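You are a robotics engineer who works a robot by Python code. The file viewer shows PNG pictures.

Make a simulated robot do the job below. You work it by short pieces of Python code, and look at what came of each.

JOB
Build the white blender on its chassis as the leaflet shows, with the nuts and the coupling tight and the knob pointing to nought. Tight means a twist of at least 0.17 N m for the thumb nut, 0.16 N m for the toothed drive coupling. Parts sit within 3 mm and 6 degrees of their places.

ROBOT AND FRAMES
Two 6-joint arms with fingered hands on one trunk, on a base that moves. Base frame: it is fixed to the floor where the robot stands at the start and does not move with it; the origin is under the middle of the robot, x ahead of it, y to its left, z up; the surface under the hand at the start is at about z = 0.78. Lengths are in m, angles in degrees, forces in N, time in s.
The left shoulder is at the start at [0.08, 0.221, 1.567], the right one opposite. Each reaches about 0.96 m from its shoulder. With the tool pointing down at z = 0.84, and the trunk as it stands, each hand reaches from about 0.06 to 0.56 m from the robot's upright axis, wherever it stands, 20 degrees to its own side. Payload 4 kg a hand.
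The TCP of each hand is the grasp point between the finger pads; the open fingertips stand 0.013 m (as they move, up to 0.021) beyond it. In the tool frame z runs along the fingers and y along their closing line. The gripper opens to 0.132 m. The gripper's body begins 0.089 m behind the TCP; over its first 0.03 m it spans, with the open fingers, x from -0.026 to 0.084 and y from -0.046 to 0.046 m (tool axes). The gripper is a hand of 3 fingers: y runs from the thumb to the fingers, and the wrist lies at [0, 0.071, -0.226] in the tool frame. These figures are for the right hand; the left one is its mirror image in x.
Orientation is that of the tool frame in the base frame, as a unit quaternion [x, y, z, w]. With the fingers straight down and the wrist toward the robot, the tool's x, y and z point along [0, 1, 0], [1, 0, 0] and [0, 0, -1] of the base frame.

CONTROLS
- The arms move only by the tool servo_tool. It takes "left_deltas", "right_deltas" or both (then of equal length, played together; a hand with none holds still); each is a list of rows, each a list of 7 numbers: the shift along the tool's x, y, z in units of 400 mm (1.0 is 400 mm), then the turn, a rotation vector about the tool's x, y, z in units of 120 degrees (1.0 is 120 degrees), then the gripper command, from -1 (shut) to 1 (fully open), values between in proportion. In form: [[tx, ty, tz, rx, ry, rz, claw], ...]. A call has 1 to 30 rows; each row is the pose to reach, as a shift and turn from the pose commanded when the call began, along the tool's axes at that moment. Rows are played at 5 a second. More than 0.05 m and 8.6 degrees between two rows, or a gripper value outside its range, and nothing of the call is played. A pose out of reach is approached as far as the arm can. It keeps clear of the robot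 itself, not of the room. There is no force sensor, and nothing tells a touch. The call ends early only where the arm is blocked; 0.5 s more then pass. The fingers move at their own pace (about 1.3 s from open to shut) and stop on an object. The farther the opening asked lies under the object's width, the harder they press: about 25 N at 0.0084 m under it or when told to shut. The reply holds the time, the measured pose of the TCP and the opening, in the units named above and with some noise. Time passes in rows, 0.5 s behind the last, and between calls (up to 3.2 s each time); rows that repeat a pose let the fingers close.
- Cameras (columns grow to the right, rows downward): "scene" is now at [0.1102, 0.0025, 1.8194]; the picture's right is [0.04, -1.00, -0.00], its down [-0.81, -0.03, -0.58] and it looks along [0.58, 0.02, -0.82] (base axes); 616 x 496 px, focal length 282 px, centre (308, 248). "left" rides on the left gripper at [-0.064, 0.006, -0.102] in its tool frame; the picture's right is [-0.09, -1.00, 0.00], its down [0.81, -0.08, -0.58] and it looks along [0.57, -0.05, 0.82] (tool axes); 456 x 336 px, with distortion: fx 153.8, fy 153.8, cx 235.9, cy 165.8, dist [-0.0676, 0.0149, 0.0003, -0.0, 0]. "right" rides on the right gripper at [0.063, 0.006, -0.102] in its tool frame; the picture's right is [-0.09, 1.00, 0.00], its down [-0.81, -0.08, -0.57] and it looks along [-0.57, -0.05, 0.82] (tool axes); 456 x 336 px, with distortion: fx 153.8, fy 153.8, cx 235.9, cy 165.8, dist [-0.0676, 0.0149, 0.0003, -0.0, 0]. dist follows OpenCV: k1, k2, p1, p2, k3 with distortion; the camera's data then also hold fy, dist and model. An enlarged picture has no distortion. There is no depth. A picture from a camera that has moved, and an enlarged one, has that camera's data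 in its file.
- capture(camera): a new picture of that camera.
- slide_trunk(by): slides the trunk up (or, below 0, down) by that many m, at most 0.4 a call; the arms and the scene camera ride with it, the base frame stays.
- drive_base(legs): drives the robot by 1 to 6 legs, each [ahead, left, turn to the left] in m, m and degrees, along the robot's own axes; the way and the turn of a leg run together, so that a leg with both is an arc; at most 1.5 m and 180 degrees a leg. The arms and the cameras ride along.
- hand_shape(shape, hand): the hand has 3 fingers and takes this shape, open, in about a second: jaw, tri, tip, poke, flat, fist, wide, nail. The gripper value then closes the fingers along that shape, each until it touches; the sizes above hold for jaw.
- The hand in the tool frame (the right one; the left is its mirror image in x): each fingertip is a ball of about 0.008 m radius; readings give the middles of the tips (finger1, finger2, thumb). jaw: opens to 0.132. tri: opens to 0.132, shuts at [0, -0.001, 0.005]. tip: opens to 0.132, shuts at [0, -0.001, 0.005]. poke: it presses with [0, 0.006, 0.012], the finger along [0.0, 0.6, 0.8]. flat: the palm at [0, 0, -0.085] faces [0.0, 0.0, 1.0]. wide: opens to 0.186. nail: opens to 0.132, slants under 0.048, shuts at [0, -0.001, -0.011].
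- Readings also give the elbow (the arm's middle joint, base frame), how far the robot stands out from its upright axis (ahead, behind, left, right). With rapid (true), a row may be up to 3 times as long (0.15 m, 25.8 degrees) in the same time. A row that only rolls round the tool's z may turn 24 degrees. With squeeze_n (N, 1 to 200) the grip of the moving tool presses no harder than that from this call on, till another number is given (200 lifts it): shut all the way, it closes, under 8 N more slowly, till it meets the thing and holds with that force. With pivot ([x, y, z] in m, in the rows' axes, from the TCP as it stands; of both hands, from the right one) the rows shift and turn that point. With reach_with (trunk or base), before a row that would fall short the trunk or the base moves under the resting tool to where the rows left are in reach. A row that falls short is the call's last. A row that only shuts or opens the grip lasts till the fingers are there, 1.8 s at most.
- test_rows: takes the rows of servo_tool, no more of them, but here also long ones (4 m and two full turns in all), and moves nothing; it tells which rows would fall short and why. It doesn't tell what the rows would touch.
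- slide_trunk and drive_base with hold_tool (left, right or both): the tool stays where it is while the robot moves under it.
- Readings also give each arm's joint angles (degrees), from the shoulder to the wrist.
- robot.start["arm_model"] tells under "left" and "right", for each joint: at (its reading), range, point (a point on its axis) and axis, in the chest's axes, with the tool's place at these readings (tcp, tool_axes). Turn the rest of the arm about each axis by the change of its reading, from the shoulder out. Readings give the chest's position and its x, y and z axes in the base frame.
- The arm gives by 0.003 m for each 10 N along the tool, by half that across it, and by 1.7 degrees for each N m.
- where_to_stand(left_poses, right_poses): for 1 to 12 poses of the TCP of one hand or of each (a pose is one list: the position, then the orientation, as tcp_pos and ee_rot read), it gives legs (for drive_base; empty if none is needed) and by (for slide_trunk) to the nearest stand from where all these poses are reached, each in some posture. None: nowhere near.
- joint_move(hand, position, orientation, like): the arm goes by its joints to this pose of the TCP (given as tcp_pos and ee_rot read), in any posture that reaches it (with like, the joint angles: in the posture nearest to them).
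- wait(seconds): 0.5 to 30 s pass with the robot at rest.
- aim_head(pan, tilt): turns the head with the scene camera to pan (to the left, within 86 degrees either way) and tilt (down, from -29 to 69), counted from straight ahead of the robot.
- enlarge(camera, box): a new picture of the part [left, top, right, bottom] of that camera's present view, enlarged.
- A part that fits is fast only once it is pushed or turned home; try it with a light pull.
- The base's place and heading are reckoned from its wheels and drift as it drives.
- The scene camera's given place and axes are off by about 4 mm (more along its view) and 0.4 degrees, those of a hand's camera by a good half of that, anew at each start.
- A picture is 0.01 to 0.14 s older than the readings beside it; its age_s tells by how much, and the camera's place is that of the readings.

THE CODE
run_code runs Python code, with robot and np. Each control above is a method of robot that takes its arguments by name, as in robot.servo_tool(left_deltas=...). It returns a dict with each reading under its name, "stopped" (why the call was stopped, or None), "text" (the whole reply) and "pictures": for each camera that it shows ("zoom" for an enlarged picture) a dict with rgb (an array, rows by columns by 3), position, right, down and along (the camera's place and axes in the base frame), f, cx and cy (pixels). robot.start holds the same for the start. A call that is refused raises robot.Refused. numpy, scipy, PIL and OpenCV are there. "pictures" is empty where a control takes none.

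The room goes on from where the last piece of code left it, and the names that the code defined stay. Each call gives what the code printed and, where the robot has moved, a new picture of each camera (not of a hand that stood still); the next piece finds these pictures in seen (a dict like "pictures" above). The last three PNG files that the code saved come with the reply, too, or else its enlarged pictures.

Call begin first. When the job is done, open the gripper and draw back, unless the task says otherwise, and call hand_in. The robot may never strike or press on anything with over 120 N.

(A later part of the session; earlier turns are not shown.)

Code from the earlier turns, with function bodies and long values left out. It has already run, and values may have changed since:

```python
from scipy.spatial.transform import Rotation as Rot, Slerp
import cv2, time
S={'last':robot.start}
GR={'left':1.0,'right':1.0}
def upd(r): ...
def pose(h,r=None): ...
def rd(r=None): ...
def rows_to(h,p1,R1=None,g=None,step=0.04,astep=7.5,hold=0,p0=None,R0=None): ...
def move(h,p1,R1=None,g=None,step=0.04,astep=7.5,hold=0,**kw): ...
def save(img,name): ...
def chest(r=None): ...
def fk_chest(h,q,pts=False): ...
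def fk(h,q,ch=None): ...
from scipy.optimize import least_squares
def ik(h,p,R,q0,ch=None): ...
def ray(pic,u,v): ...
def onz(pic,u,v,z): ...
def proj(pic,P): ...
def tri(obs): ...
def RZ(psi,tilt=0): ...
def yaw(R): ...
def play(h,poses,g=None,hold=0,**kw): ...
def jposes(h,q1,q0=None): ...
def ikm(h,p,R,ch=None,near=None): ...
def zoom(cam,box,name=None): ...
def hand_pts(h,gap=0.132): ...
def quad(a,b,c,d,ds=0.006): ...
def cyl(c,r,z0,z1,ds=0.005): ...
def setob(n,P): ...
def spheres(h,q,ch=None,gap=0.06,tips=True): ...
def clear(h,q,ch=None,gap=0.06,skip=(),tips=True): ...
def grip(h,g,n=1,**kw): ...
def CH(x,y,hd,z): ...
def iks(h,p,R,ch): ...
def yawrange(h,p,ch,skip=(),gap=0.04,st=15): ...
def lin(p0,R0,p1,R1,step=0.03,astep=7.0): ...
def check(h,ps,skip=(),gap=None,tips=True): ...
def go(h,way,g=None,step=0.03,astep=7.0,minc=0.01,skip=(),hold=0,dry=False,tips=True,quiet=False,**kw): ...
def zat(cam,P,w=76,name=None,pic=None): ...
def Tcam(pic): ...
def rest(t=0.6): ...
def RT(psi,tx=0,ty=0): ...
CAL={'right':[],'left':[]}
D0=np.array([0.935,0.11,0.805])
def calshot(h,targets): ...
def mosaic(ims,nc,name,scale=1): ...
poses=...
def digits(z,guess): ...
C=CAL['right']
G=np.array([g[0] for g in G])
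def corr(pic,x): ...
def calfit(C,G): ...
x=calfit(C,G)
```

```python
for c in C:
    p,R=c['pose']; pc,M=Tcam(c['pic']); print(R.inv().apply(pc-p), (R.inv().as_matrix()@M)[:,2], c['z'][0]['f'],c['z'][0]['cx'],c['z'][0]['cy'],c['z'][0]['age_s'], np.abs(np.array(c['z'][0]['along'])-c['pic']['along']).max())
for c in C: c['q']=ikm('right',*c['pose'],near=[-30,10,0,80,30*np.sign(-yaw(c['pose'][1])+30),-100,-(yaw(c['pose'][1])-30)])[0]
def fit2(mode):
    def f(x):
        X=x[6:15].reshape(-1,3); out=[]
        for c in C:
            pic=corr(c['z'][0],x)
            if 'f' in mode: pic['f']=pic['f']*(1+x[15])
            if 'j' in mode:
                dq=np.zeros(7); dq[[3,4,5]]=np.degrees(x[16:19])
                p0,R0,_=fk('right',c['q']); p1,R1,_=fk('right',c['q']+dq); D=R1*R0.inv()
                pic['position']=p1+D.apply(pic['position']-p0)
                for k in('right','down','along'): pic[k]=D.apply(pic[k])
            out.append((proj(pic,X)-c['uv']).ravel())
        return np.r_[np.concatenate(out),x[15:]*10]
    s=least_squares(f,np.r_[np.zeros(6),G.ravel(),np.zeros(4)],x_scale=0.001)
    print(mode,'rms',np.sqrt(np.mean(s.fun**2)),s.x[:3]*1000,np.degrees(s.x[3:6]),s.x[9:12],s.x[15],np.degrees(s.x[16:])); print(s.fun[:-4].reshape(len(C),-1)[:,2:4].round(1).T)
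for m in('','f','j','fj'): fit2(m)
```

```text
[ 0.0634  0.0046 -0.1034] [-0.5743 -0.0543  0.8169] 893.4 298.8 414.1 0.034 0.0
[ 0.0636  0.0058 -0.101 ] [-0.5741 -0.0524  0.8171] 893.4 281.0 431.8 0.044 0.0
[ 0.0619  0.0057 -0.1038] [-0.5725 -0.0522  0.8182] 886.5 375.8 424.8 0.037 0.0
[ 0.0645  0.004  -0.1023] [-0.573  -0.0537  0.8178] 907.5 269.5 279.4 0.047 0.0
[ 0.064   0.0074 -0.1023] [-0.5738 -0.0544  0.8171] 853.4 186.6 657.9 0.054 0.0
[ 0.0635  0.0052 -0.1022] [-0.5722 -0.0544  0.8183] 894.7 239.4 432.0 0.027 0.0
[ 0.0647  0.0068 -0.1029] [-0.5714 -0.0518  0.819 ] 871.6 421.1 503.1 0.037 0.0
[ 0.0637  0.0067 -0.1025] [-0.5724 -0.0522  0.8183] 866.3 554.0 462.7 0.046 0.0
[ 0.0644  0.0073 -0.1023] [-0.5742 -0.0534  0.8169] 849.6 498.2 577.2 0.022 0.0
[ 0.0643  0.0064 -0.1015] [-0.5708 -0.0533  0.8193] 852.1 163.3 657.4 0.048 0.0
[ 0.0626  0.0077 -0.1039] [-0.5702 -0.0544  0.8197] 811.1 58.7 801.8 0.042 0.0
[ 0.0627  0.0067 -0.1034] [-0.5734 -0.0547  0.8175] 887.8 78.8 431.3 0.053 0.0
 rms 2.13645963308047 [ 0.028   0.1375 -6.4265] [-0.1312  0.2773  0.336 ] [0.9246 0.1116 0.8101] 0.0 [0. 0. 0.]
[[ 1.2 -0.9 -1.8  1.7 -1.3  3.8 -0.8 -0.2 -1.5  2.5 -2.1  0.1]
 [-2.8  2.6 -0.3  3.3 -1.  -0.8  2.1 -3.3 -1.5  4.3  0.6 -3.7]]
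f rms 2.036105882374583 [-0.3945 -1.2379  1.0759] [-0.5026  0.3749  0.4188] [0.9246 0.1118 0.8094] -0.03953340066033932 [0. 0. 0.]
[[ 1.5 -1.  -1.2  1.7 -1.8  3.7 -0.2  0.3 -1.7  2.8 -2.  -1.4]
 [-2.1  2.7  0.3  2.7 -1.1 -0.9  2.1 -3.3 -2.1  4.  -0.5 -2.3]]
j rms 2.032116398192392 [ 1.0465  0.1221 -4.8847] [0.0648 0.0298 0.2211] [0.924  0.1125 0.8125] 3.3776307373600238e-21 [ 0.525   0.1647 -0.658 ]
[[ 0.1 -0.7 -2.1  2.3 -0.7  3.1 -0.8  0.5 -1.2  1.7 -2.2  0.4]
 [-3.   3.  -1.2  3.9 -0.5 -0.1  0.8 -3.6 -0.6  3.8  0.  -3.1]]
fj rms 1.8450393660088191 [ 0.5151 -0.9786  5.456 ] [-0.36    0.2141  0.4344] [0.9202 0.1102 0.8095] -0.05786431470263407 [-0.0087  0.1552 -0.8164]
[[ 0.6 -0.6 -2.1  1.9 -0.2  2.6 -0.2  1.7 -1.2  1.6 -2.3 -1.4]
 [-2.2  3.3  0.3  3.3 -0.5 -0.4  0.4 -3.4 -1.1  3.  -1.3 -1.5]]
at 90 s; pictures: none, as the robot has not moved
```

```python
MT=np.mean([c['pose'][1].inv().apply(Tcam(c['pic'])[0]-c['pose'][0]) for c in C],0)
MR=Rot.from_matrix([c['pose'][1].inv().as_matrix()@Tcam(c['pic'])[1] for c in C]).mean()
def frompose(pic,ps):
    p,R=ps; q=dict(pic); q['position']=p+R.apply(MT); q['right'],q['down'],q['along']=(R*MR).as_matrix().T; return q
C2=[dict(z=[frompose(c['z'][0],c['pose'])],uv=c['uv']) for c in C]
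x2=calfit(C2,G)
for c in C:
    p,R=c['pose']; pc,M=Tcam(c['pic']); print((pc-p-R.apply(MT))*1000, np.degrees((Rot.from_matrix(M)*(R*MR).inv()).as_rotvec()))
print(robot.capture(camera='right')['text'])
```

```text
dt mm [ 3.965  -0.2987 -7.4878] dr deg [-0.2423 -0.5368  0.1738] sd [1.1882 0.88   0.6111 3.5068 4.2004 2.6843]
[[0.9208 0.1298 0.8087]
 [0.9245 0.1111 0.8087]
 [0.9274 0.0922 0.8086]]
[[ 0.1 -0.   0.1 -0.1  0.  -0.1]
 [ 0.6  0.9  0.2  1.1 -0.1  1. ]
 [ 0.8  4.5  0.5  5.1  0.3  5.5]
 [-3.7 -0.1 -3.9  0.1 -3.8  0.4]
 [ 2.9 -1.3  3.  -1.5  3.2 -1.5]
 [ 1.  -1.   0.9 -0.9  0.6 -0.7]
 [ 0.  -0.3  0.4 -0.5  0.6 -0.9]
 [ 3.  -1.   3.  -1.2  3.3 -1.4]
 [-1.3  0.2 -1.1  0.1 -0.8 -0. ]
 [-1.8 -1.5 -2.3 -1.5 -2.6 -1.5]
 [ 0.8 -0.2 -0.1 -0.3 -1.1 -0.2]
 [-1.   0.2 -1.3 -0.  -1.5 -0.3]]
[-0.5148  1.5706  0.7608] [ 0.023   0.1158 -0.0254]
[-0.0712  0.3449 -1.658 ] [-0.0687  0.0853  0.0302]
[-1.34    1.1229  1.1643] [-0.13    0.053  -0.0798]
[ 0.9471  2.1535 -0.0413] [0.0347 0.0189 0.0391]
[ 0.6706 -0.9079 -0.5806] [ 0.0243  0.0958 -0.012 ]
[-0.8168  0.5257 -0.4364] [ 0.0005 -0.0356 -0.1289]
[0.5387 1.0941 0.336 ] [0.0681 0.0367 0.2335]
[0.4613 0.3167 0.0535] [ 0.0398 -0.0542  0.0358]
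[-0.2384  1.3269  0.1143] [-0.1085 -0.0885  0.0492]
[-0.7672  0.1455 -1.1001] [ 0.0028  0.1304 -0.02  ]
[0.04   1.7027 1.419 ] [-0.0828  0.1497 -0.0611]
[0.5043 1.0513 0.6208] [-0.0057 -0.0721 -0.0588]
taken
at 90 s; pictures: none, as the robot has not moved
```

```python
go('right',[([0.97,0.09,0.94],RT(110))],g=0.3); rest()
XC=x; GD=x[6:].reshape(-1,3)
pr,Rr=pose('right')
def relmove(h,d,Rr,g=None,**kw):
    dl=Rr.inv().apply(d)/0.4
    return upd(robot.servo_tool(**{h+'_deltas':[[float(a) for a in dl]+[0,0,0,float(GR[h] if g is None else g)]]},**kw))
cum=np.zeros(3); log=[]
pic0=robot.capture(camera='right')['pictures']['right']; u,v=proj(pic0,GD[1])[0]; box=[u-38,v-28,u+38,v+28]
z0=corr(zoom('right',box),XC); uv0=digits(z0,GD); W0=np.array([onz(z0,*a,0.81) for a in uv0])
for d in([0,0,0],[1,0,0],[1,0,0],[-1,0,0],[-1,0,0],[0,1,0],[0,1,0],[0,-2,0],[0.3,0,0],[0.3,0,0],[10,0,0],[-10,0,0],[0,10,0],[0,-10,0],[0,0,20],[0,0,-20]):
    d=np.array(d)/1000; cum+=d; r=relmove('right',d,Rr); p1=pose('right')[0]; rest(0.6); z=corr(zoom('right',box),XC)
    zz=dict(z0); zz['rgb']=z['rgb']; zz['position']=z0['position']+cum
    W=np.array([onz(zz,*a,0.81) for a in digits(zz,W0)])
    print('cmd',cum*1000,'img err',((W0-W).mean(0)*1000)[:2].round(2),'tcp0 err',((p1-pr-cum)*1000).round(1),'tcp err',((pose('right')[0]-pr-cum)*1000).round(1),'cam err',((z['position']-z0['position']-cum)*1000).round(1))
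save(z['rgb'][::3,::3],'t.png')
```

```text
check ((0.045, 'chassis', 'hand0'), 0.0, 6, array([ -42.,   15.,    0.,   73.,  -38., -102.,  -72.]))
cmd [0. 0. 0.] img err [-0.01  0.  ] tcp0 err [0.1 0.  0.1] tcp err [ 0.  -0.1  0.4] cam err [ 0.  -0.1  0.4]
cmd [1. 0. 0.] img err [0.02 0.02] tcp0 err [-0.4  0.8  1. ] tcp err [-0.3  0.8  1. ] cam err [-0.2 -0.7  0.7]
cmd [2. 0. 0.] img err [-0.12  0.74] tcp0 err [-0.4  0.6  1.2] tcp err [-0.6  0.3  1.2] cam err [-0.4  0.3 -1.3]
cmd [1. 0. 0.] img err [-0.22  0.54] tcp0 err [ 0.   0.9 -0.1] tcp err [-0.1  0.9  0.2] cam err [-0.1 -0.2  0.9]
cmd [0. 0. 0.] img err [-0.25  0.5 ] tcp0 err [-0.6 -0.2  0.6] tcp err [-0.7 -0.2  0.6] cam err [-1.5  0.9  0.6]
cmd [0. 1. 0.] img err [-0.21  0.55] tcp0 err [0.  0.6 2. ] tcp err [0.  0.7 2. ] cam err [-1.2 -0.3 -0.9]
cmd [0. 2. 0.] img err [-0.24 -0.5 ] tcp0 err [ 0.  -0.3  2. ] tcp err [ 0.  -0.4  2. ] cam err [-1.2 -1.4 -1. ]
cmd [0. 0. 0.] img err [-0.34  0.32] tcp0 err [-0.9  1.  -0.1] tcp err [-0.9  0.9 -0.1] cam err [-0.2 -0.8 -0.2]
cmd [0.3 0.  0. ] img err [-0.61  0.36] tcp0 err [-1.2  0.9 -0.1] tcp err [-1.2  0.9 -0.1] cam err [-0.5 -0.8 -0.2]
cmd [0.6 0.  0. ] img err [0.14 0.4 ] tcp0 err [0.1 0.  0.8] tcp err [0.2 0.  0.9] cam err [-0.7 -0.3  0.3]
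cmd [10.6  0.   0. ] img err [ 0.28 -0.03] tcp0 err [-1.3  1.   0. ] tcp err [-1.4  1.  -0.4] cam err [ 0.2 -1.1 -0.5]
cmd [0.6 0.  0. ] img err [0.54 0.49] tcp0 err [0.8 0.9 0.9] tcp err [0.9 1.  0.9] cam err [ 0.2 -0.   0.8]
cmd [ 0.6 10.   0. ] img err [ 0.46 -0.7 ] tcp0 err [-0.8  0.3  1.2] tcp err [-0.4 -1.2  0.6] cam err [ 1.5 -0.7 -0.8]
cmd [0.6 0.  0. ] img err [-0.48 -0.89] tcp0 err [-0.6 -1.3  0.1] tcp err [-0.5 -1.1  0.1] cam err [-1.4 -2.2 -0.4]
cmd [ 0.6  0.  20. ] img err [-0.32 -0.02] tcp0 err [-0.9 -0.2  0.6] tcp err [-0.6 -0.2  0.7] cam err [-0.6 -0.  -0.9]
cmd [0.6 0.  0. ] img err [-0.21 -0.77] tcp0 err [-0.2  0.1  0.7] tcp err [-0.4  0.2  0.7] cam err [-1.1 -0.5 -0.4]
at 110 s; pictures: scene, right, t.png
```

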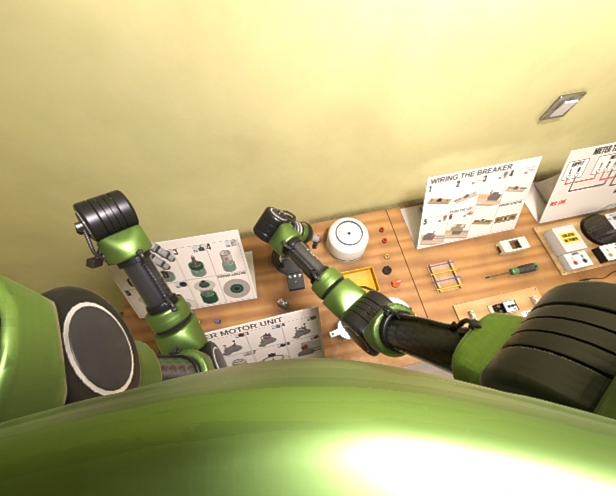

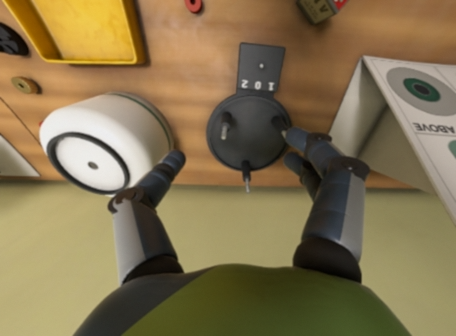

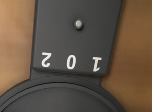

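```python
def fuse(pics,w=None):
    w=np.ones(len(pics)) if w is None else np.array(w,float); w=w/w.sum()
    q=dict(pics[0]); q['position']=sum(a*np.array(p['position']) for a,p in zip(w,pics))
    q['right'],q['down'],q['along']=Rot.from_matrix([Tcam(p)[1] for p in pics]).mean(w).as_matrix().T; return q
C3=[dict(z=[fuse([c['z'][0],frompose(c['z'][0],c['pose'])])],uv=c['uv']) for c in C]
x3=calfit(C3,G)
def calfit_p(C,G,sp=0.003,sr=0.3,sig=1.4):
    def f(x):
        X=x[6:].reshape(-1,3); out=[]
        for c in C:
            e=proj(corr(c['z'][0],x),X)-c['uv']; m=e.mean(0)
            out+= [m/sig,((e-m)/0.15).ravel()]
        return np.r_[np.concatenate(out),x[:3]/sp,np.degrees(x[3:6])/sr]
    s=least_squares(f,np.r_[np.zeros(6),G.ravel()],x_scale=0.001)
    cov=np.linalg.inv(s.jac.T@s.jac)
    print('dt mm',s.x[:3]*1000,'dr deg',np.degrees(s.x[3:6]),'sd',np.sqrt(np.diag(cov))[:12]*1000,'chi',np.sqrt(np.mean(s.fun**2))); print(s.x[6:].reshape(-1,3))
    return s.x
x4=calfit_p(C3,G); print(MT,MR.as_matrix())
```

```text
dt mm [ 1.9457 -0.033  -6.8853] dr deg [-0.1815 -0.1195  0.2556] sd [0.8532 0.6327 0.4447 2.5352 3.039  1.9457]
[[0.9209 0.1299 0.8095]
 [0.9246 0.1113 0.8096]
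 [0.9275 0.0926 0.8095]]
[[ 0.7 -1.3  0.6 -1.4  0.5 -1.5]
 [-0.2  1.7 -0.3  1.8 -0.5  1.7]
 [-0.5  2.  -0.7  2.4 -0.9  2.6]
 [-1.   1.5 -1.1  1.7 -1.1  1.9]
 [ 0.7 -1.1  0.8 -1.3  1.  -1.2]
 [ 2.5 -0.9  2.4 -0.8  2.1 -0.6]
 [-0.3  1.1 -0.1  0.8 -0.1  0.5]
 [ 1.4 -2.3  1.4 -2.2  1.7 -2.1]
 [-1.4 -0.7 -1.3 -0.7 -1.2 -0.8]
 [ 0.4  1.4  0.1  1.3 -0.1  1.3]
 [-0.6  0.2 -1.   0.1 -1.5  0.2]
 [-0.6 -1.8 -0.6 -1.9 -0.6 -2. ]]
dt mm [ 0.8836  1.1583 -6.102 ] dr deg [0.1264 0.0935 0.3547] sd [0.3743 0.4607 0.5653 1.6313 1.4565 2.0762 0.1929 0.2223 1.0144 0.1785 0.1635 1.016 ] chi 0.729832583224271
[[0.9211 0.1298 0.8096]
 [0.9247 0.1112 0.8097]
 [0.9277 0.0925 0.8096]]
[ 0.0636  0.0062 -0.1026] [[-0.0927 -0.8145 -0.5727]
 [ 0.9957 -0.0757 -0.0534]
 [ 0.0002 -0.5752  0.818 ]]
at 110 s; pictures: none, as the robot has not moved
```

```python
def ff(x):
    X=x[6:15].reshape(-1,3); out=[]
    for c in C3:
        pic=corr(c['z'][0],x); pic['f']*=1+x[15]
        e=proj(pic,X)-c['uv']; m=e.mean(0); out+= [m/1.4,((e-m)/0.15).ravel()]
    return np.r_[np.concatenate(out),x[:3]/0.004,np.degrees(x[3:6])/0.3]
s=least_squares(ff,np.r_[x4,0],x_scale=0.001); cov=np.linalg.inv(s.jac.T@s.jac); print(s.x[:3]*1000,np.degrees(s.x[3:6]),s.x[15],np.sqrt(cov[15,15]),s.x[9:12],np.sum(s.fun**2),np.sum(ff(np.r_[x4,0])**2))
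XCAL={'right':x4[:6].copy(),'left':np.zeros(6)}; GD=x4[6:].reshape(-1,3)
MOUNT={'right':(MT,MR)}
Mm=np.diag([-1,1,1])@MR.as_matrix()@np.diag([-1,1,1]); print(Mm)
MOUNT['left']=(MT*[-1,1,1],Rot.from_matrix(Mm))
pl=robot.capture(camera='left')['pictures']['left']; p,R=pose('left'); print(R.inv().apply(pl['position']-p),R.inv().as_matrix()@Tcam(pl)[1])
CMD={h:pose(h) for h in('left','right')}; NC={'left':1,'right':1}
def resync(h): CMD[h]=pose(h); NC[h]=1
def play(h,poses,g=None,hold=0,**kw):
    if g is None: g=GR[h]
    GR[h]=g
    poses=list(poses)+[poses[-1]]*hold
    while poses:
        p0,R0=CMD[h]; ch=poses[:30]; poses=poses[30:]
        rows=[[float(x) for x in list(R0.inv().apply(p-p0)/0.4)+list(np.degrees((R0.inv()*R).as_rotvec())/120)+[g]] for p,R in ch]
        r=upd(robot.servo_tool(**{h+'_deltas':rows},**kw)); CMD[h]=ch[-1]
        if r['stopped'] or 'out of reach' in r['text']:
            print('STOP',r['stopped'],[l for l in r['text'].split('\n') if 'reach' in l]); resync(h); raise Exception('stopped')
    return r
def err(h):
    p,R=pose(h); return ((p-CMD[h][0])*1000).round(1),np.degrees((R*CMD[h][1].inv()).as_rotvec()).round(2)
def learn(h):
    "in free air: pull the estimate of the commanded pose toward the reading"
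    p,R=pose(h); NC[h]=min(NC[h]+1,5); a=1/NC[h]; p0,R0=CMD[h]
    CMD[h]=(p0+a*(p-p0),Rot.from_rotvec(a*(R*R0.inv()).as_rotvec())*R0)
def go(h,way,g=None,step=0.03,astep=7.0,minc=0.01,skip=(),hold=0,dry=False,tips=True,quiet=False,free=True,chk=True,**kw):
    p0,R0=CMD[h]; ps=[]
    for p,R in way:
        if R is None: R=R0
        elif not isinstance(R,Rot): R=RZ(R)
        p=np.array(p0 if p is None else p,float)
        ps+=lin(p0,R0,p,R,step,astep); p0,R0=p,R
    gap=(max(GR[h],-1 if g is None else g)+1)*0.066
    if chk:
        c=check(h,ps,skip,max(gap,0.02),tips)
        if not quiet or c[0][0]<minc or c[1]>1: print('check',c)
        if dry: return
        if c[0][0]<minc or c[1]>1: raise Exception('path not clear')
    r=play(h,ps,g,hold,**kw); r=rest(0.5)
    if not quiet: print('err',*err(h),'gap',r[h+'_finger_gap'])
    if free: learn(h)
    return r
def fixpic(h,pic,usecmd=True):
    def fp(ps):
        p,R=ps; q=dict(pic); q['position']=p+R.apply(MOUNT[h][0]); q['right'],q['down'],q['along']=(R*MOUNT[h][1]).as_matrix().T; return q
    L=[pic,fp(pose(h))]+([fp(CMD[h])] if usecmd else [])
    F=fuse(L); q=corr(F,XCAL[h])
    Rt=Rot.from_matrix(Tcam(F)[1])*MOUNT[h][1].inv(); q['tool']=(F['position']-Rt.apply(MOUNT[h][0]),Rt)
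    return q
def cap(h,usecmd=True):
    pic=robot.capture(camera=h)['pictures'][h]
    return pic if h=='scene' else fixpic(h,pic,usecmd)
def look(h,P,w=76,usecmd=True):
    z=zat(h,P,w,pic=cap(h,usecmd))
    return z if h=='scene' else fixpic(h,z,usecmd)
V={}
go('right',[([0.99,0.10,0.94],RT(110))],g=0.3)
ST=[[0.99,0.075,0.872],[0.977,0.158,0.872],[1.081,0.134,0.872]]
V['a']=[look('right',P) for P in ST]
go('right',[([1.04,0.13,0.94],RT(130))],g=0.3)
V['b']=[look('right',P) for P in ST]
mosaic([z['rgb'] for z in V['a']+V['b']],3,'m.png')
```

```text
[ 0.7792  1.0773 -6.8768] [0.1046 0.1186 0.353 ] 0.0037859740366218836 0.0033423172279665927 [0.9247 0.1112 0.8098] 51.100891812353765 52.41770175595614
[[-0.0927  0.8145  0.5727]
 [-0.9957 -0.0757 -0.0534]
 [-0.0002 -0.5752  0.818 ]]
[-0.0635  0.0049 -0.103 ] [[-0.0946  0.8162  0.57  ]
 [-0.9955 -0.0773 -0.0546]
 [-0.0005 -0.5726  0.8198]]
check ((0.04, 'chassis', 'hand0'), 0.0, 5, array([ -41.,   19.,    0.,   67.,  -38., -101.,  -71.]))
err [0.  0.5 1. ] [ 0.19 -0.43  0.15] gap 0.0861
check ((0.039, 'chassis', 'hand0'), 0.0, 5, array([-40.,  25.,   0.,  58., -40., -85., -85.]))
err [ 1.1 -1.3 -1.6] [-0.08  0.22  0.13] gap 0.0861
at 113 s; pictures: scene, right, m.png
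```

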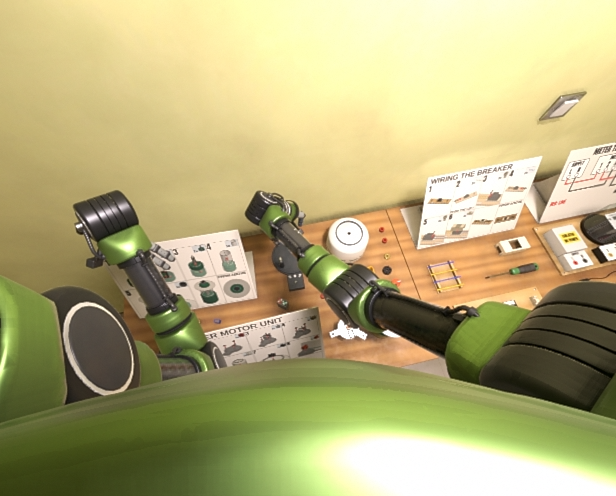

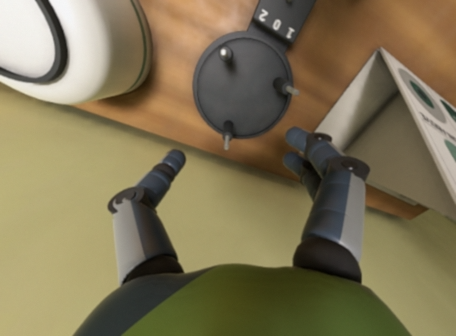

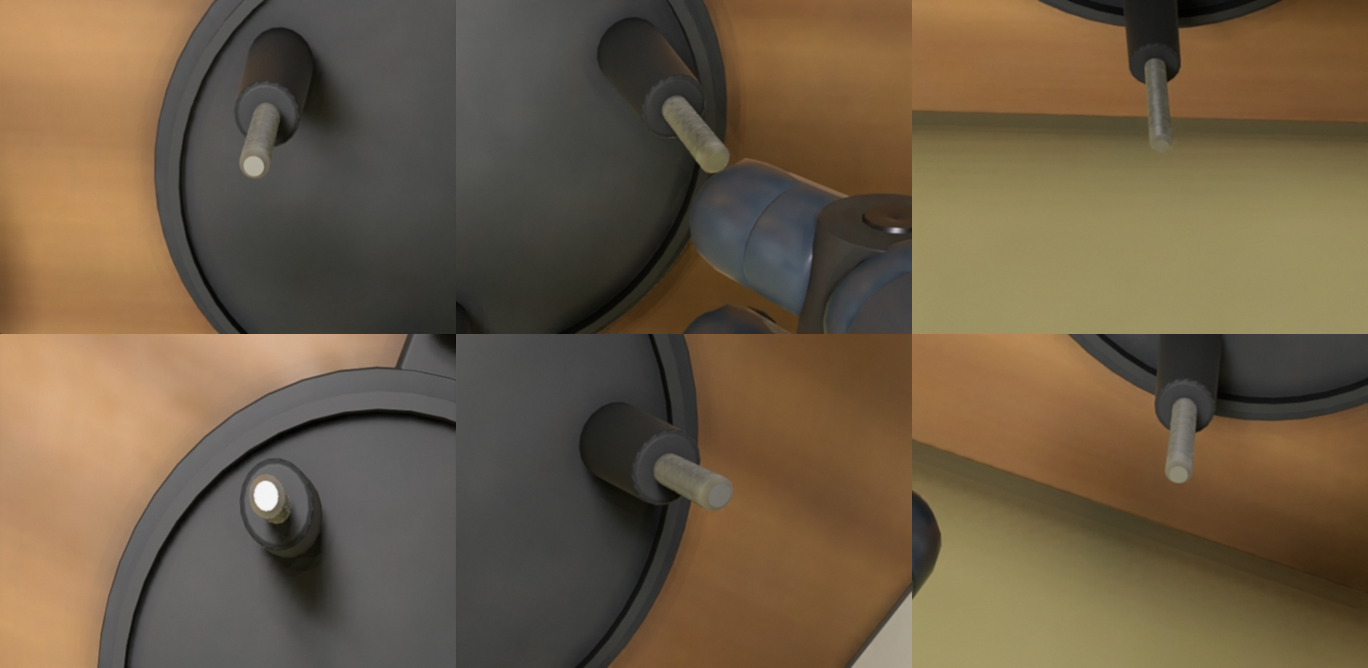

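```python
go('right',[([0.99,0.10,0.95],RT(100,-5)),([0.97,0.11,0.95],RT(65,-22)),([0.97,0.11,0.95],RT(30,-24)),([0.97,0.11,0.95],RT(-10,-14)),([0.97,0.12,0.93],RT(-60))],g=0.3)
V['c']=[look('right',P) for P in ST]
go('right',[([1.02,0.11,0.94],RT(-100))],g=0.3)
V['d']=[look('right',P) for P in ST]
obs=[[(V['a'][0],253.5,166),(V['b'][0],266,162)],[(V['a'][1],257.5,158),(V['b'][1],262,160)],[(V['a'][2],249.5,146.5),(V['b'][2],266,140)]]
ST=[tri(o)[0] for o in obs]; print([tri(o) for o in obs])
def circ(c,r,n=48,ax=None):
    a=np.linspace(0,2*np.pi,n,endpoint=False); P=np.c_[r*np.cos(a),r*np.sin(a),0*a]
    return np.array(c)+(P if ax is None else ax.apply(P))
def draw(z,curves=(),pts=(),col=(0,255,0),k=1):
    im=np.ascontiguousarray(z['rgb']).copy()
    if k!=1: im=cv2.resize(im,None,fx=k,fy=k,interpolation=cv2.INTER_CUBIC)
    for c in curves:
        uv=(proj(z,c)+0.5)*k-0.5; cv2.polylines(im,[np.round(uv*16).astype(np.int32)],True,col,1,cv2.LINE_AA,4)
    for p in pts:
        u,v=np.round((proj(z,p)[0]+0.5)*k-0.5).astype(int); cv2.drawMarker(im,(int(u),int(v)),(255,0,255),cv2.MARKER_CROSS,7,1)
    return im
def crop(z,P,w=100,k=3,curves=(),pts=()):
    im=draw(z,curves,pts,k=k); u,v=(proj(z,P)[0]*k).astype(int); h=w*k//2
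    im=np.pad(im,((h,h),(h,h),(0,0))); u=int(np.clip(u,0,im.shape[1]-2*h)); v=int(np.clip(v,0,im.shape[0]-2*h)); return im[v:v+2*h,u:u+2*h]
mosaic([crop(V[k][i],ST[i],100,3,[circ(ST[i],0.0017)]) for i in range(3) for k in 'abcd'],4,'m.png')
```

```text
check ((0.032, 'chassis', 'hand0'), 0.0, 7, array([-28.,  14.,   0.,  73.,  40., -89.,  87.]))
err [-1.2  3.4 -0.9] [-0.08 -0.14 -0.09] gap 0.0861
check ((0.032, 'chassis', 'hand0'), 0.0, 6, array([-26.,  13.,   0.,  76.,  35., -67., 118.]))
err [ 0.1 -1.1  0.2] [0.01 0.11 0.02] gap 0.0861
[(array([0.9852, 0.0796, 0.878 ]), [0.2, 0.2]), (array([0.9713, 0.1611, 0.8765]), [0.2, 0.2]), (array([1.0667, 0.135 , 0.8791]), [0.3, 0.3])]
at 123 s; pictures: scene, right, m.png
```

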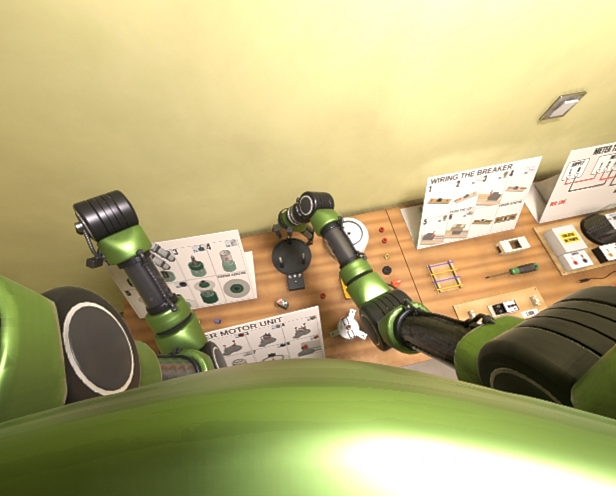

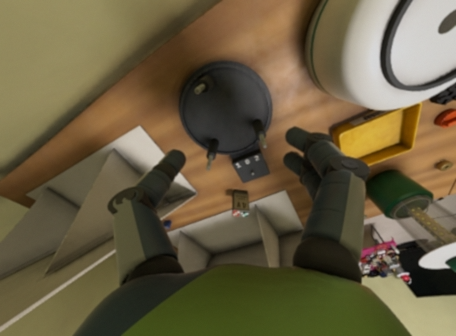

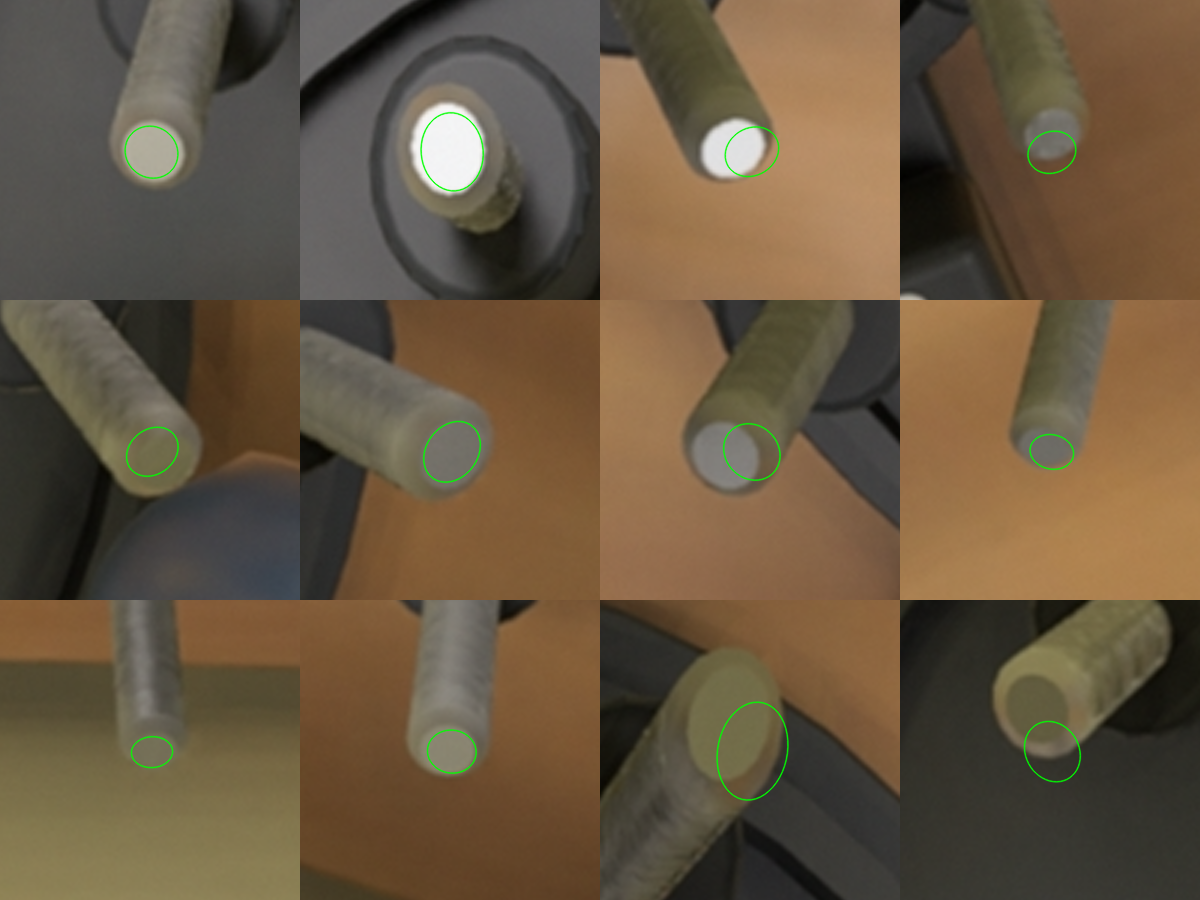

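```python
off={(0,'a'):(1,0),(0,'b'):(-4,-4),(0,'c'):(-18,-3),(0,'d'):(1,-17),(1,'a'):(4,4),(1,'b'):(1,0),(1,'c'):(-26,3),(1,'d'):(0,0),(2,'a'):(1,2),(2,'b'):(0,0),(2,'c'):(-21,-28),(2,'d'):(-16,-45)}
uvs={k:proj(V[k[1]][k[0]],ST[k[0]])[0]+np.array(o)/3 for k,o in off.items()}
def shift(z,d): q=dict(z); q['position']=z['position']+d; return q
def f(x):
    X=x[:9].reshape(3,3); D=x[9:].reshape(4,3)
    return np.r_[np.concatenate([(proj(shift(V[k[1]][k[0]],D['abcd'.index(k[1])]),X[k[0]])[0]-uv)/0.8 for k,uv in uvs.items()]),D.ravel()/0.0006]
s=least_squares(f,np.r_[np.ravel(ST),np.zeros(12)],x_scale=0.001); ST=s.x[:9].reshape(3,3); print(ST,s.x[9:]*1000,s.fun.round(1))
print([np.linalg.norm(ST[i]-ST[j]) for i,j in((0,1),(0,2),(1,2))])
A=2*(ST[1:,:2]-ST[0,:2]); b=(ST[1:,:2]**2).sum(1)-(ST[0,:2]**2).sum(); CC=np.linalg.solve(A,b); print('centre',CC,np.linalg.norm(ST[:,:2]-CC,axis=1),np.degrees(np.arctan2(*(ST[:,:2]-CC).T[::-1])))
setob('chassis',np.vstack([cyl(CC,0.08,0.78,0.795)]+[cyl(c,0.008,0.79,0.85) for c in ST]+[cyl(c,0.003,0.85,0.878) for c in ST]))
_fix=fixpic
def cap(h,usecmd=False):
    pic=robot.capture(camera=h)['pictures'][h]
    return pic if h=='scene' else fixpic(h,pic,usecmd)
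def look(h,P,w=76,usecmd=False):
    z=zat(h,P,w,pic=cap(h,usecmd))
    return z if h=='scene' else fixpic(h,z,usecmd)
setob('motor',cyl([0.745,-0.085],0.07,0.78,0.87)); setob('tray',cyl([0.92,-0.125],0.07,0.78,0.805))
go('right',[([0.93,0.02,0.95],RT(-80)),([0.875,0.0,0.89],RT(-80))],g=-0.2)
V['g1a']=look('right',[0.87,0.0,0.785]); V['m1']=look('right',[0.74,-0.085,0.83],100)
```

```text
[[0.9852 0.0795 0.8762]
 [0.9711 0.1617 0.876 ]
 [1.0685 0.1359 0.8765]] [-0.5216 -0.0702  0.0361  0.1085  0.2231  0.4971  0.8321 -0.5423 -0.1199 -0.419   0.3893 -0.4133] [-0.3 -0.3  0.7  0.6  0.2 -0.   0.7  0.1  0.5  0.5  0.6 -0.8  1.4  0.7 -1.9 -1.1 -0.1 -0.4 -1.6  0.4 -1.  -0.7  0.7  0.9 -0.9 -0.1  0.1  0.2  0.4
  0.8  1.4 -0.9 -0.2 -0.7  0.6 -0.7]
[np.float64(0.08341647568033247), np.float64(0.10054321455090649), np.float64(0.10072962917681806)]
centre [1.014  0.1268] [0.0553 0.0553 0.0553] [-121.305   140.7574    9.4943]
check ((0.045, 'box', 'hand1'), 0.0, 5, array([-17., -10.,   0.,  93.,  40., -81.,  92.]))
err [-0.1 -0.  -0.6] [ 0.34  0.03 -0.02] gap 0.0518
at 126 s; pictures: scene, right, 231_zoom.png, 233_zoom.png
```

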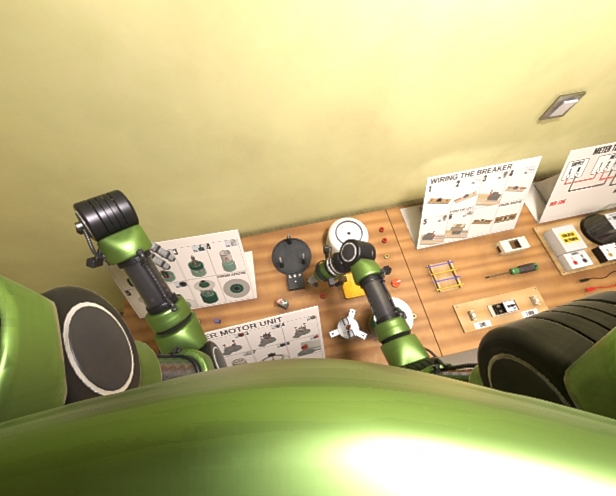

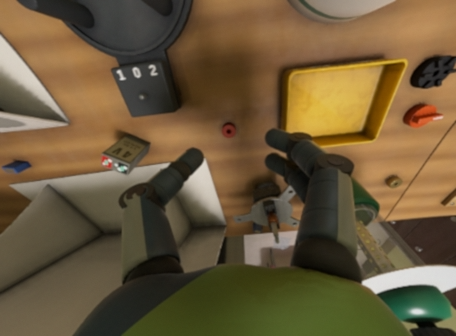

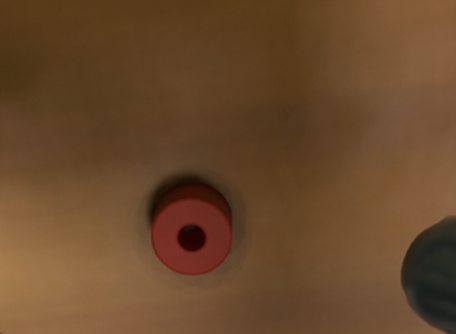

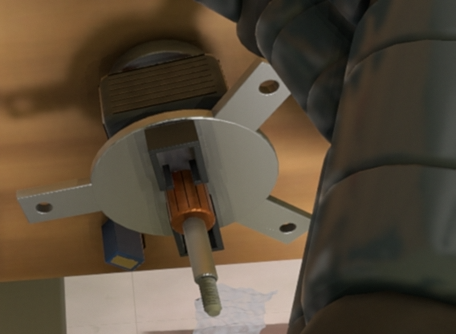

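```python
from scipy.ndimage import map_coordinates, gaussian_filter
def edgepts(z,P,s=4,sig=0.9,closed=True):
    uv=proj(z,P); t=(np.roll(uv,-1,0)-np.roll(uv,1,0)) if closed else np.gradient(uv,axis=0); t/=np.linalg.norm(t,axis=1)[:,None]; n=np.c_[t[:,1],-t[:,0]]
    im=gaussian_filter(z['rgb'].astype(float),(sig,sig,0)); ss=np.arange(-s-0.5,s+0.51,0.25)
    Q=uv[:,None]+n[:,None]*ss[None,:,None]; I=0
    for o in(-1.5,0,1.5):
        QQ=Q+t[:,None]*o
        I=I+np.stack([map_coordinates(im[...,c],[QQ[...,1],QQ[...,0]],order=1,mode='nearest') for c in range(3)],-1)/3
    g=np.linalg.norm(I[:,4:]-I[:,:-4],axis=2); sm=ss[2:-2]; k=g.argmax(1); gm=g.max(1)
    H,W=im.shape[:2]; ok=(k>0)&(k<len(sm)-1)&(uv[:,0]>3)&(uv[:,0]<W-4)&(uv[:,1]>3)&(uv[:,1]<H-4)
    return uv+n*sm[k][:,None],n,gm*ok
def fitcirc(zs,c,radii,free='xy',fitr=False,sr=(5,3,2),thr=3,dz=None,ax=None,mask=None,pr=True):
    "concentric circles (radii, height offsets dz) seen in pictures zs"
    c=np.array(c,float); radii=np.array(radii,float); dz=np.zeros(len(radii)) if dz is None else np.array(dz,float); ii=['xyz'.index(a) for a in free]
    up=np.array([0,0,1.]) if ax is None else ax.apply([0,0,1.])
    for s in sr:
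        E=[[edgepts(z,circ(c+up*d,r,72,ax),s) for r,d in zip(radii,dz)] for z in zs]
        def f(x):
            cc=c.copy(); cc[ii]=x[:len(ii)]; rr=x[len(ii):] if fitr else radii; out=[]
            for z,Ez in zip(zs,E):
                for j,(r,d,(e,n,g)) in enumerate(zip(rr,dz,Ez)):
                    w=np.clip(g/thr-0.7,0,1)*(1 if mask is None else mask(z,j,e))
                    out.append(((proj(z,circ(cc+up*d,r,72,ax))-e)*n).sum(1)*w)
            return np.concatenate(out)
        o=least_squares(f,np.r_[c[ii],radii if fitr else []],x_scale=0.001,loss='cauchy',f_scale=0.6)
        c[ii]=o.x[:len(ii)]
        if fitr: radii=o.x[len(ii):]
    if pr: print('c',c,'r',radii*1000,'medres',np.median(np.abs(o.fun[o.fun!=0])).round(2),'n',(o.fun!=0).sum())
    return c,radii
g=onz(V['g1a'],192,237,0.79); print(g)
go('right',[([g[0]+0.0,g[1],0.84],RT(-80))],g=-0.4); V['g1b']=look('right',g)
go('right',[([g[0]-0.045,g[1]-0.01,0.86],RT(-80))],g=-0.4); V['g1c']=look('right',g)
mosaic([draw(V[k],[circ(g,0.0088)]) for k in('g1a','g1b','g1c')],3,'m.png')
```

```text
[0.8542 0.0081 0.79  ]
check ((0.03, 'motor', 'hand2'), 0.0, 4, array([-20., -10.,   0.,  85.,  42., -72.,  88.]))
err [ 0.6 -0.6 -3.1] [ 0.34  0.03 -0.02] gap 0.0394
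check ((-0.005, 'motor', 'hand0'), 0.0, 6, array([-21., -18.,   0.,  95.,  41., -73.,  90.]))
Traceback (most recent call last):
  File "code36", line 33, in <module>
    go('right',[([g[0]-0.045,g[1]-0.01,0.86],RT(-80))],g=-0.4); V['g1c']=look('right',g)
    ~~^^^^^^^^^^^^^^^^^^^^^^^^^^^^^^^^^^^^^^^^^^^^^^^^^^^^^^^^
  File "code33", line 45, in go
    if c[0][0]<minc or c[1]>1: raise Exception('path not clear')
                               ^^^^^^^^^^^^^^^^^^^^^^^^^^^^^^^^^
Exception: path not clear
at 128 s; pictures: scene, right, 238_zoom.png
```

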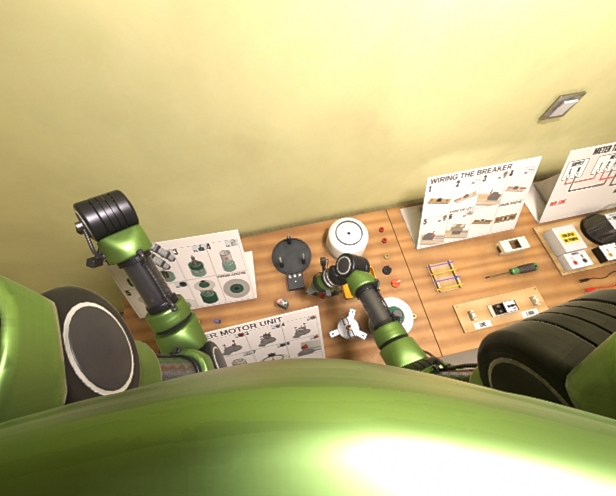

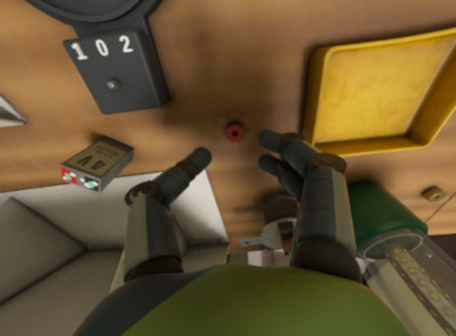

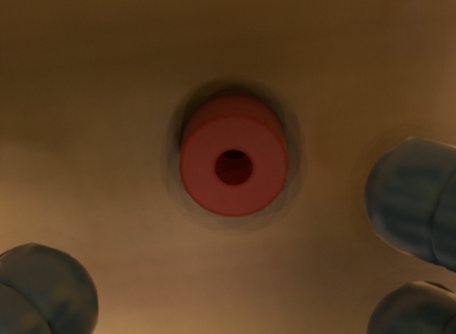

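```python
rd()
go('right',[([g[0]+0.035,g[1]+0.0,0.85],RT(-80))],g=-0.4); V['g1c']=look('right',g)
g0=tri([(V['g1a'],192,237),(V['g1b'],234,167.5)]); print(g0)
c,rr=fitcirc([V[k] for k in('g1a','g1b','g1c')],g0[0],[0.009,0.0031],free='xyz',fitr=True,sr=(7,4,3))
for k in('g1a','g1b','g1c'): fitcirc([V[k]],c,rr)
mosaic([crop(V[k],c,170,2,[circ(c,rr[0]),circ(c,rr[1]),circ(c-[0,0,0.010],rr[0])]) for k in('g1a','g1b','g1c')],3,'m.png')
```

```text
left [0.8756, 0.4788, 1.1569] [0.984, -0.176, 0.002, -0.002] gap 0.1321 jaw J [27.0, -5.1, 0.0, 135.4, -26.3, -97.4, -148.2]
right [0.8548, 0.0075, 0.8369] [0.996, 0.087, 0.0, -0.003] gap 0.0394 jaw J [-19.6, -9.7, 0.0, 84.2, 42.1, -72.1, 86.9]
t 127.9 stopped None base [0.5104, 0.0582, -0.0] chest [0.5122, 0.0593, 1.5682] trunk [-0.82, 0.02]
check ((0.036, 'tray', 'hand0'), 0.0, 2, array([-18.,  -5.,   0.,  82.,  41., -75.,  87.]))
err [ 0.2  1.2 -0.3] [-0.11 -0.01 -0.02] gap 0.0397
(array([0.8581, 0.0079, 0.7988]), [0.2, 0.2])
c [0.8562 0.0079 0.794 ] r [9.7239 3.3894] medres 0.27 n 426
c [0.8556 0.0082 0.794 ] r [9.7239 3.3894] medres 0.01 n 143
c [0.8563 0.0078 0.794 ] r [9.7239 3.3894] medres 0.04 n 121
c [0.8562 0.0079 0.794 ] r [9.7239 3.3894] medres 0.0 n 142
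at 129 s; pictures: scene, right, m.png
```

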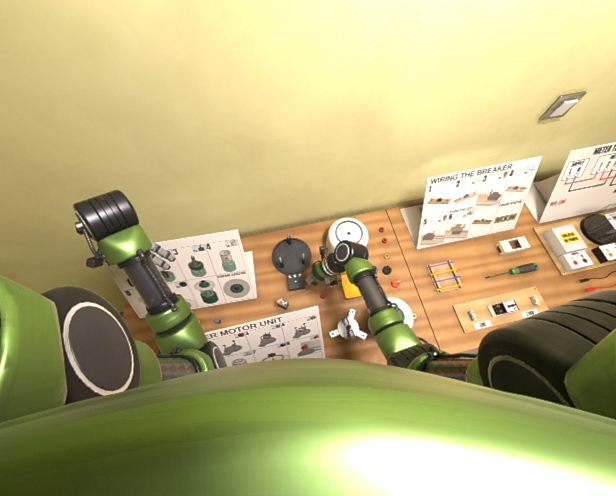

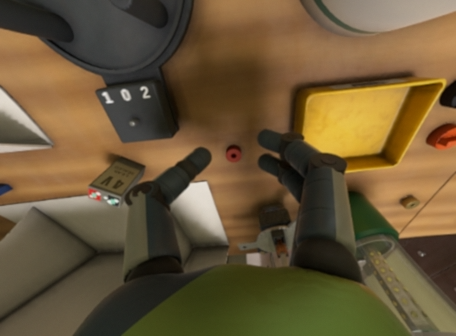

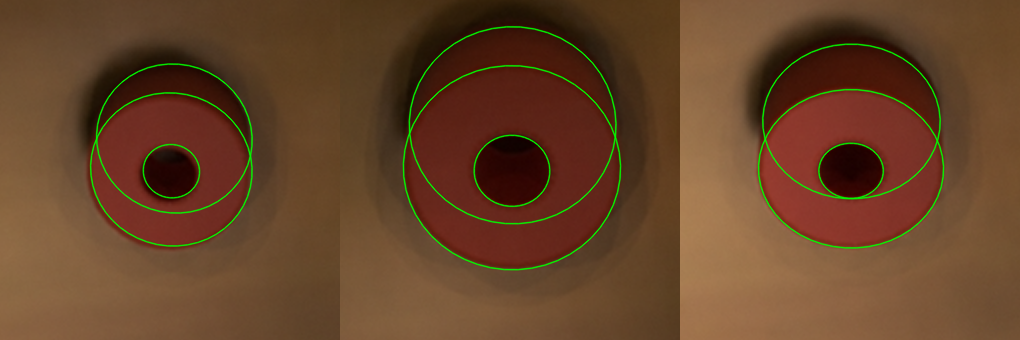

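```python
def gv(gap): return gap/0.066-1
G1=np.array([0.8559,0.008,0.7935]); R=RZ(-80)
def over(P,R,ty=0.002,z=None,tx=0):
    p=np.array(P,float)-R.apply([tx,ty,0]); 
    if z is not None: p[2]=z
    return p
go('right',[(over(G1,R,z=0.83),R),(over(G1,R,z=0.803),R)],g=gv(0.036),step=0.015)
z=look('right',G1); c,_=fitcirc([z],G1,[0.0097,0.00335],free='xyz',sr=(9,4,2))
print('in tool',z['tool'][1].inv().apply(c-z['tool'][0])*1000, S['last']['right_fingertips'])
save(draw(z,[circ(c,0.0097),circ(c,0.00335)]),'m.png')
```

```text
check ((0.029, 'tray', 'hand2'), 0.0, 3, array([-20.,  -7.,   0.,  75.,  43., -67.,  83.]))
err [1.5 1.2 0. ] [-0.11 -0.01 -0.02] gap 0.0376
c [0.8568 0.0087 0.7948] r [9.7  3.35] medres 0.23 n 134
in tool [-0.2669  3.2327  8.1144] [[0.0125, 0.0258, 0.005], [-0.0124, 0.0259, 0.005], [-0.0003, -0.0282, 0.0039]]
at 131 s; pictures: scene, right, m.png
```

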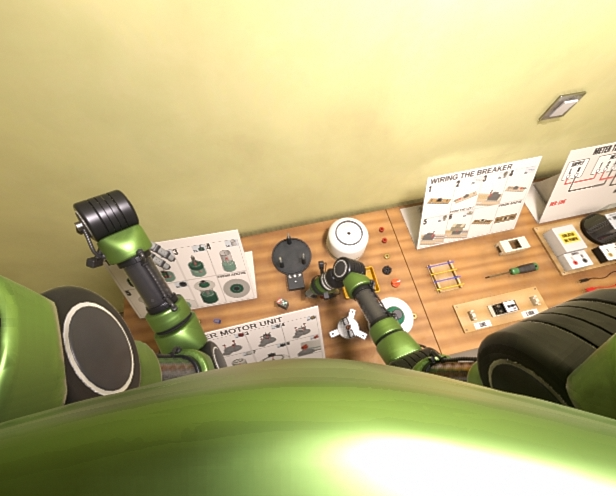

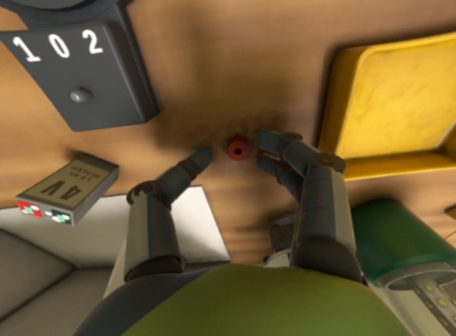

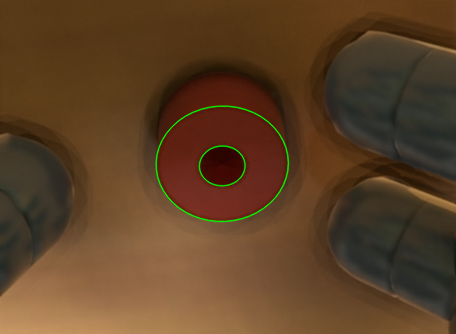

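```python
def intool(z,P): return z['tool'][1].inv().apply(np.array(P)-z['tool'][0])
def rel(h,d,**kw):
    kw.setdefault('chk',False); return go(h,[(CMD[h][0]+np.array(d,float),None)],**kw)
def grip(h,g,n=1,**kw):
    GR[h]=g
    r=upd(robot.servo_tool(**{h+'_deltas':[[0,0,0,0,0,0,float(g)]]*n},**kw)); print('gap',r[h+'_finger_gap'],r[h+'_fingertips'],r['stopped'] or ''); return r
rel('right',R.apply([0,0.0018,0.0080]),step=0.004,free=False)
grip('right',-1,3,squeeze_n=12)
rel('right',[0,0,0.03],step=0.008)
z=look('right',CMD['right'][0]); c,_=fitcirc([z],z['tool'][0]+z['tool'][1].apply([0,0.001,0]),[0.0097,0.00335],free='xyz',sr=(12,6,3,2))
print('in tool',intool(z,c)*1000, S['last']['right_fingertips'])
save(draw(z,[circ(c,0.0097),circ(c,0.00335)]),'m.png')
```

```text
err [ 0.7  0.6 -0.1] [-0.09 -0.01 -0.01] gap 0.0376
gap 0.0101 [[0.0117, 0.0112, 0.0051], [-0.0118, 0.0133, 0.0054], [0.0005, -0.0131, 0.0031]] 
err [-0.6 -0.7  0.6] [-0.09 -0.01 -0.01] gap 0.01
c [0.8565 0.0065 0.8252] r [9.7  3.35] medres 0.49 n 111
in tool [ 0.0613  2.5931 -0.204 ] [[0.0117, 0.0112, 0.0051], [-0.0118, 0.0133, 0.0054], [0.0005, -0.0131, 0.0031]]
at 137 s; pictures: scene, right, m.png
```

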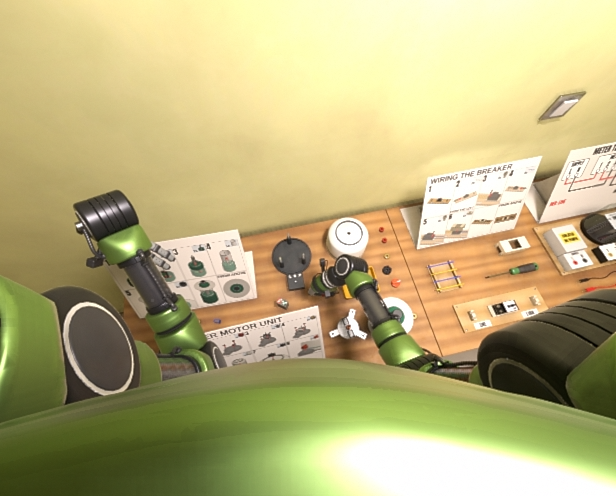

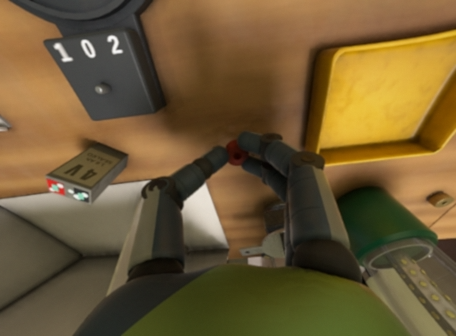

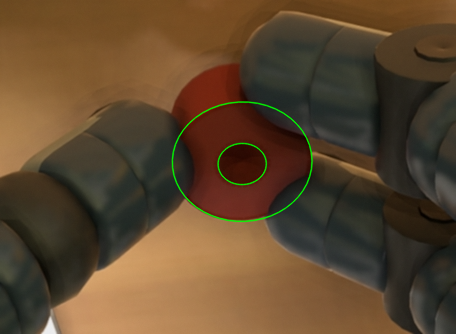

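```python
def bright(z,g=0.6):
    q=dict(z); a=z['rgb'].astype(float)/255; a=a/np.percentile(a,99.5); q['rgb']=(np.clip(a,0,1)**g*255).astype('uint8'); return q
zb=bright(z)
mosaic([crop(zb,c-[0,0,0.003],220,3),crop(zb,c-[0,0,0.003],220,3,[circ(c,0.0097),circ(c,0.00335),circ(c-[0,0,0.012],0.0097)])],2,'m.png')
```

```text
at 137 s; pictures: m.png
```

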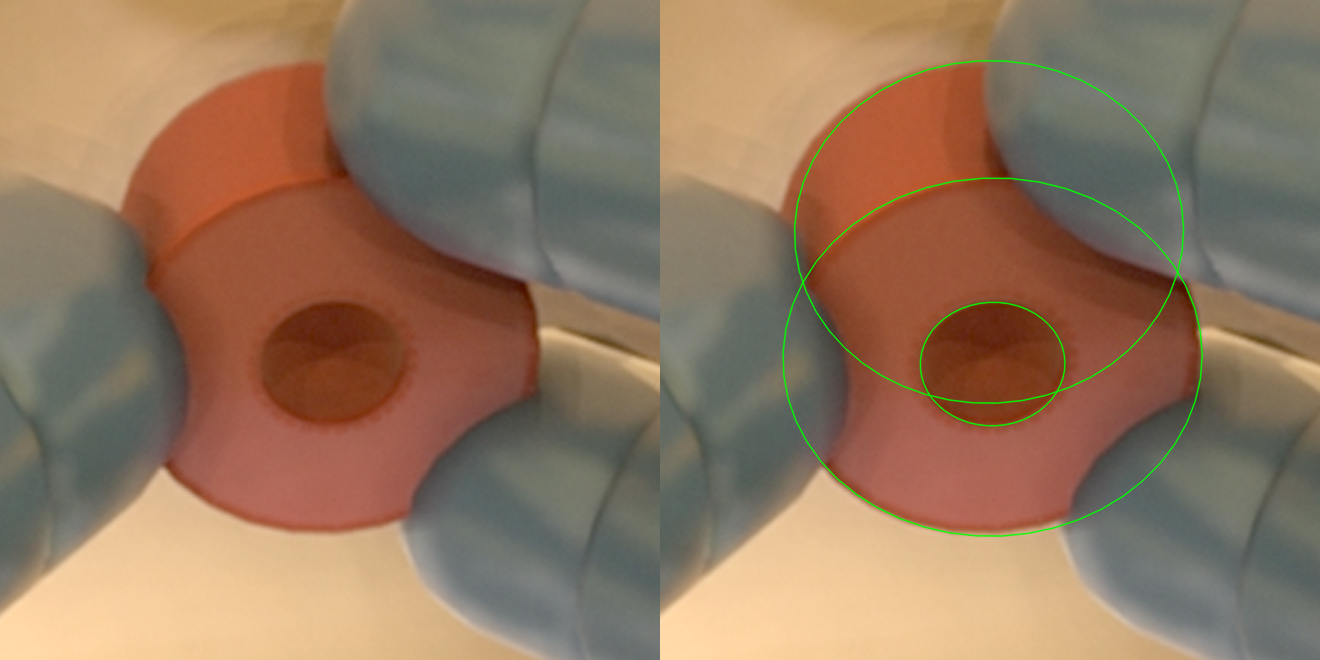

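```python
HELD=intool(z,c)+[0,-0.0004,0.012]; print(HELD)
print(tri([(V['a'][0],268,112.5),(V['b'][0],275,168)]),tri([(V['a'][1],674-456,106),(V['b'][1],667-456,133)]))
R=RZ(-80); tgt=ST[2]+[0,0,0.026]-R.apply(HELD)
go('right',[([0.87,0.01,0.93],R),([tgt[0],tgt[1],0.93],R),(tgt,R)],step=0.025)
z=look('right',ST[2]+[0,0,0.005]); 
hb=z['tool'][0]+z['tool'][1].apply(HELD)
mosaic([crop(bright(z),ST[2]+[0,0,0.005],300,2,[circ(ST[2],0.002),circ(ST[2]-[0,0,0.03],0.0075),circ(hb,0.0097),circ(hb+[0,0,0.012],0.0033)])],1,'m.png')
```

```text
[0.0001 0.0022 0.0118]
(array([0.9848, 0.0793, 0.8432]), [0.5, 0.5]) (array([0.9711, 0.1612, 0.8437]), [0.3, 0.3])
check ((0.014, 'chassis', 'hand0'), 0.0, 8, array([-25.,  30.,   0.,  46.,  42., -69.,  92.]))
err [-0.3  1.3  0.4] [-0.11 -0.01 -0.02] gap 0.0
at 141 s; pictures: scene, right, m.png
```

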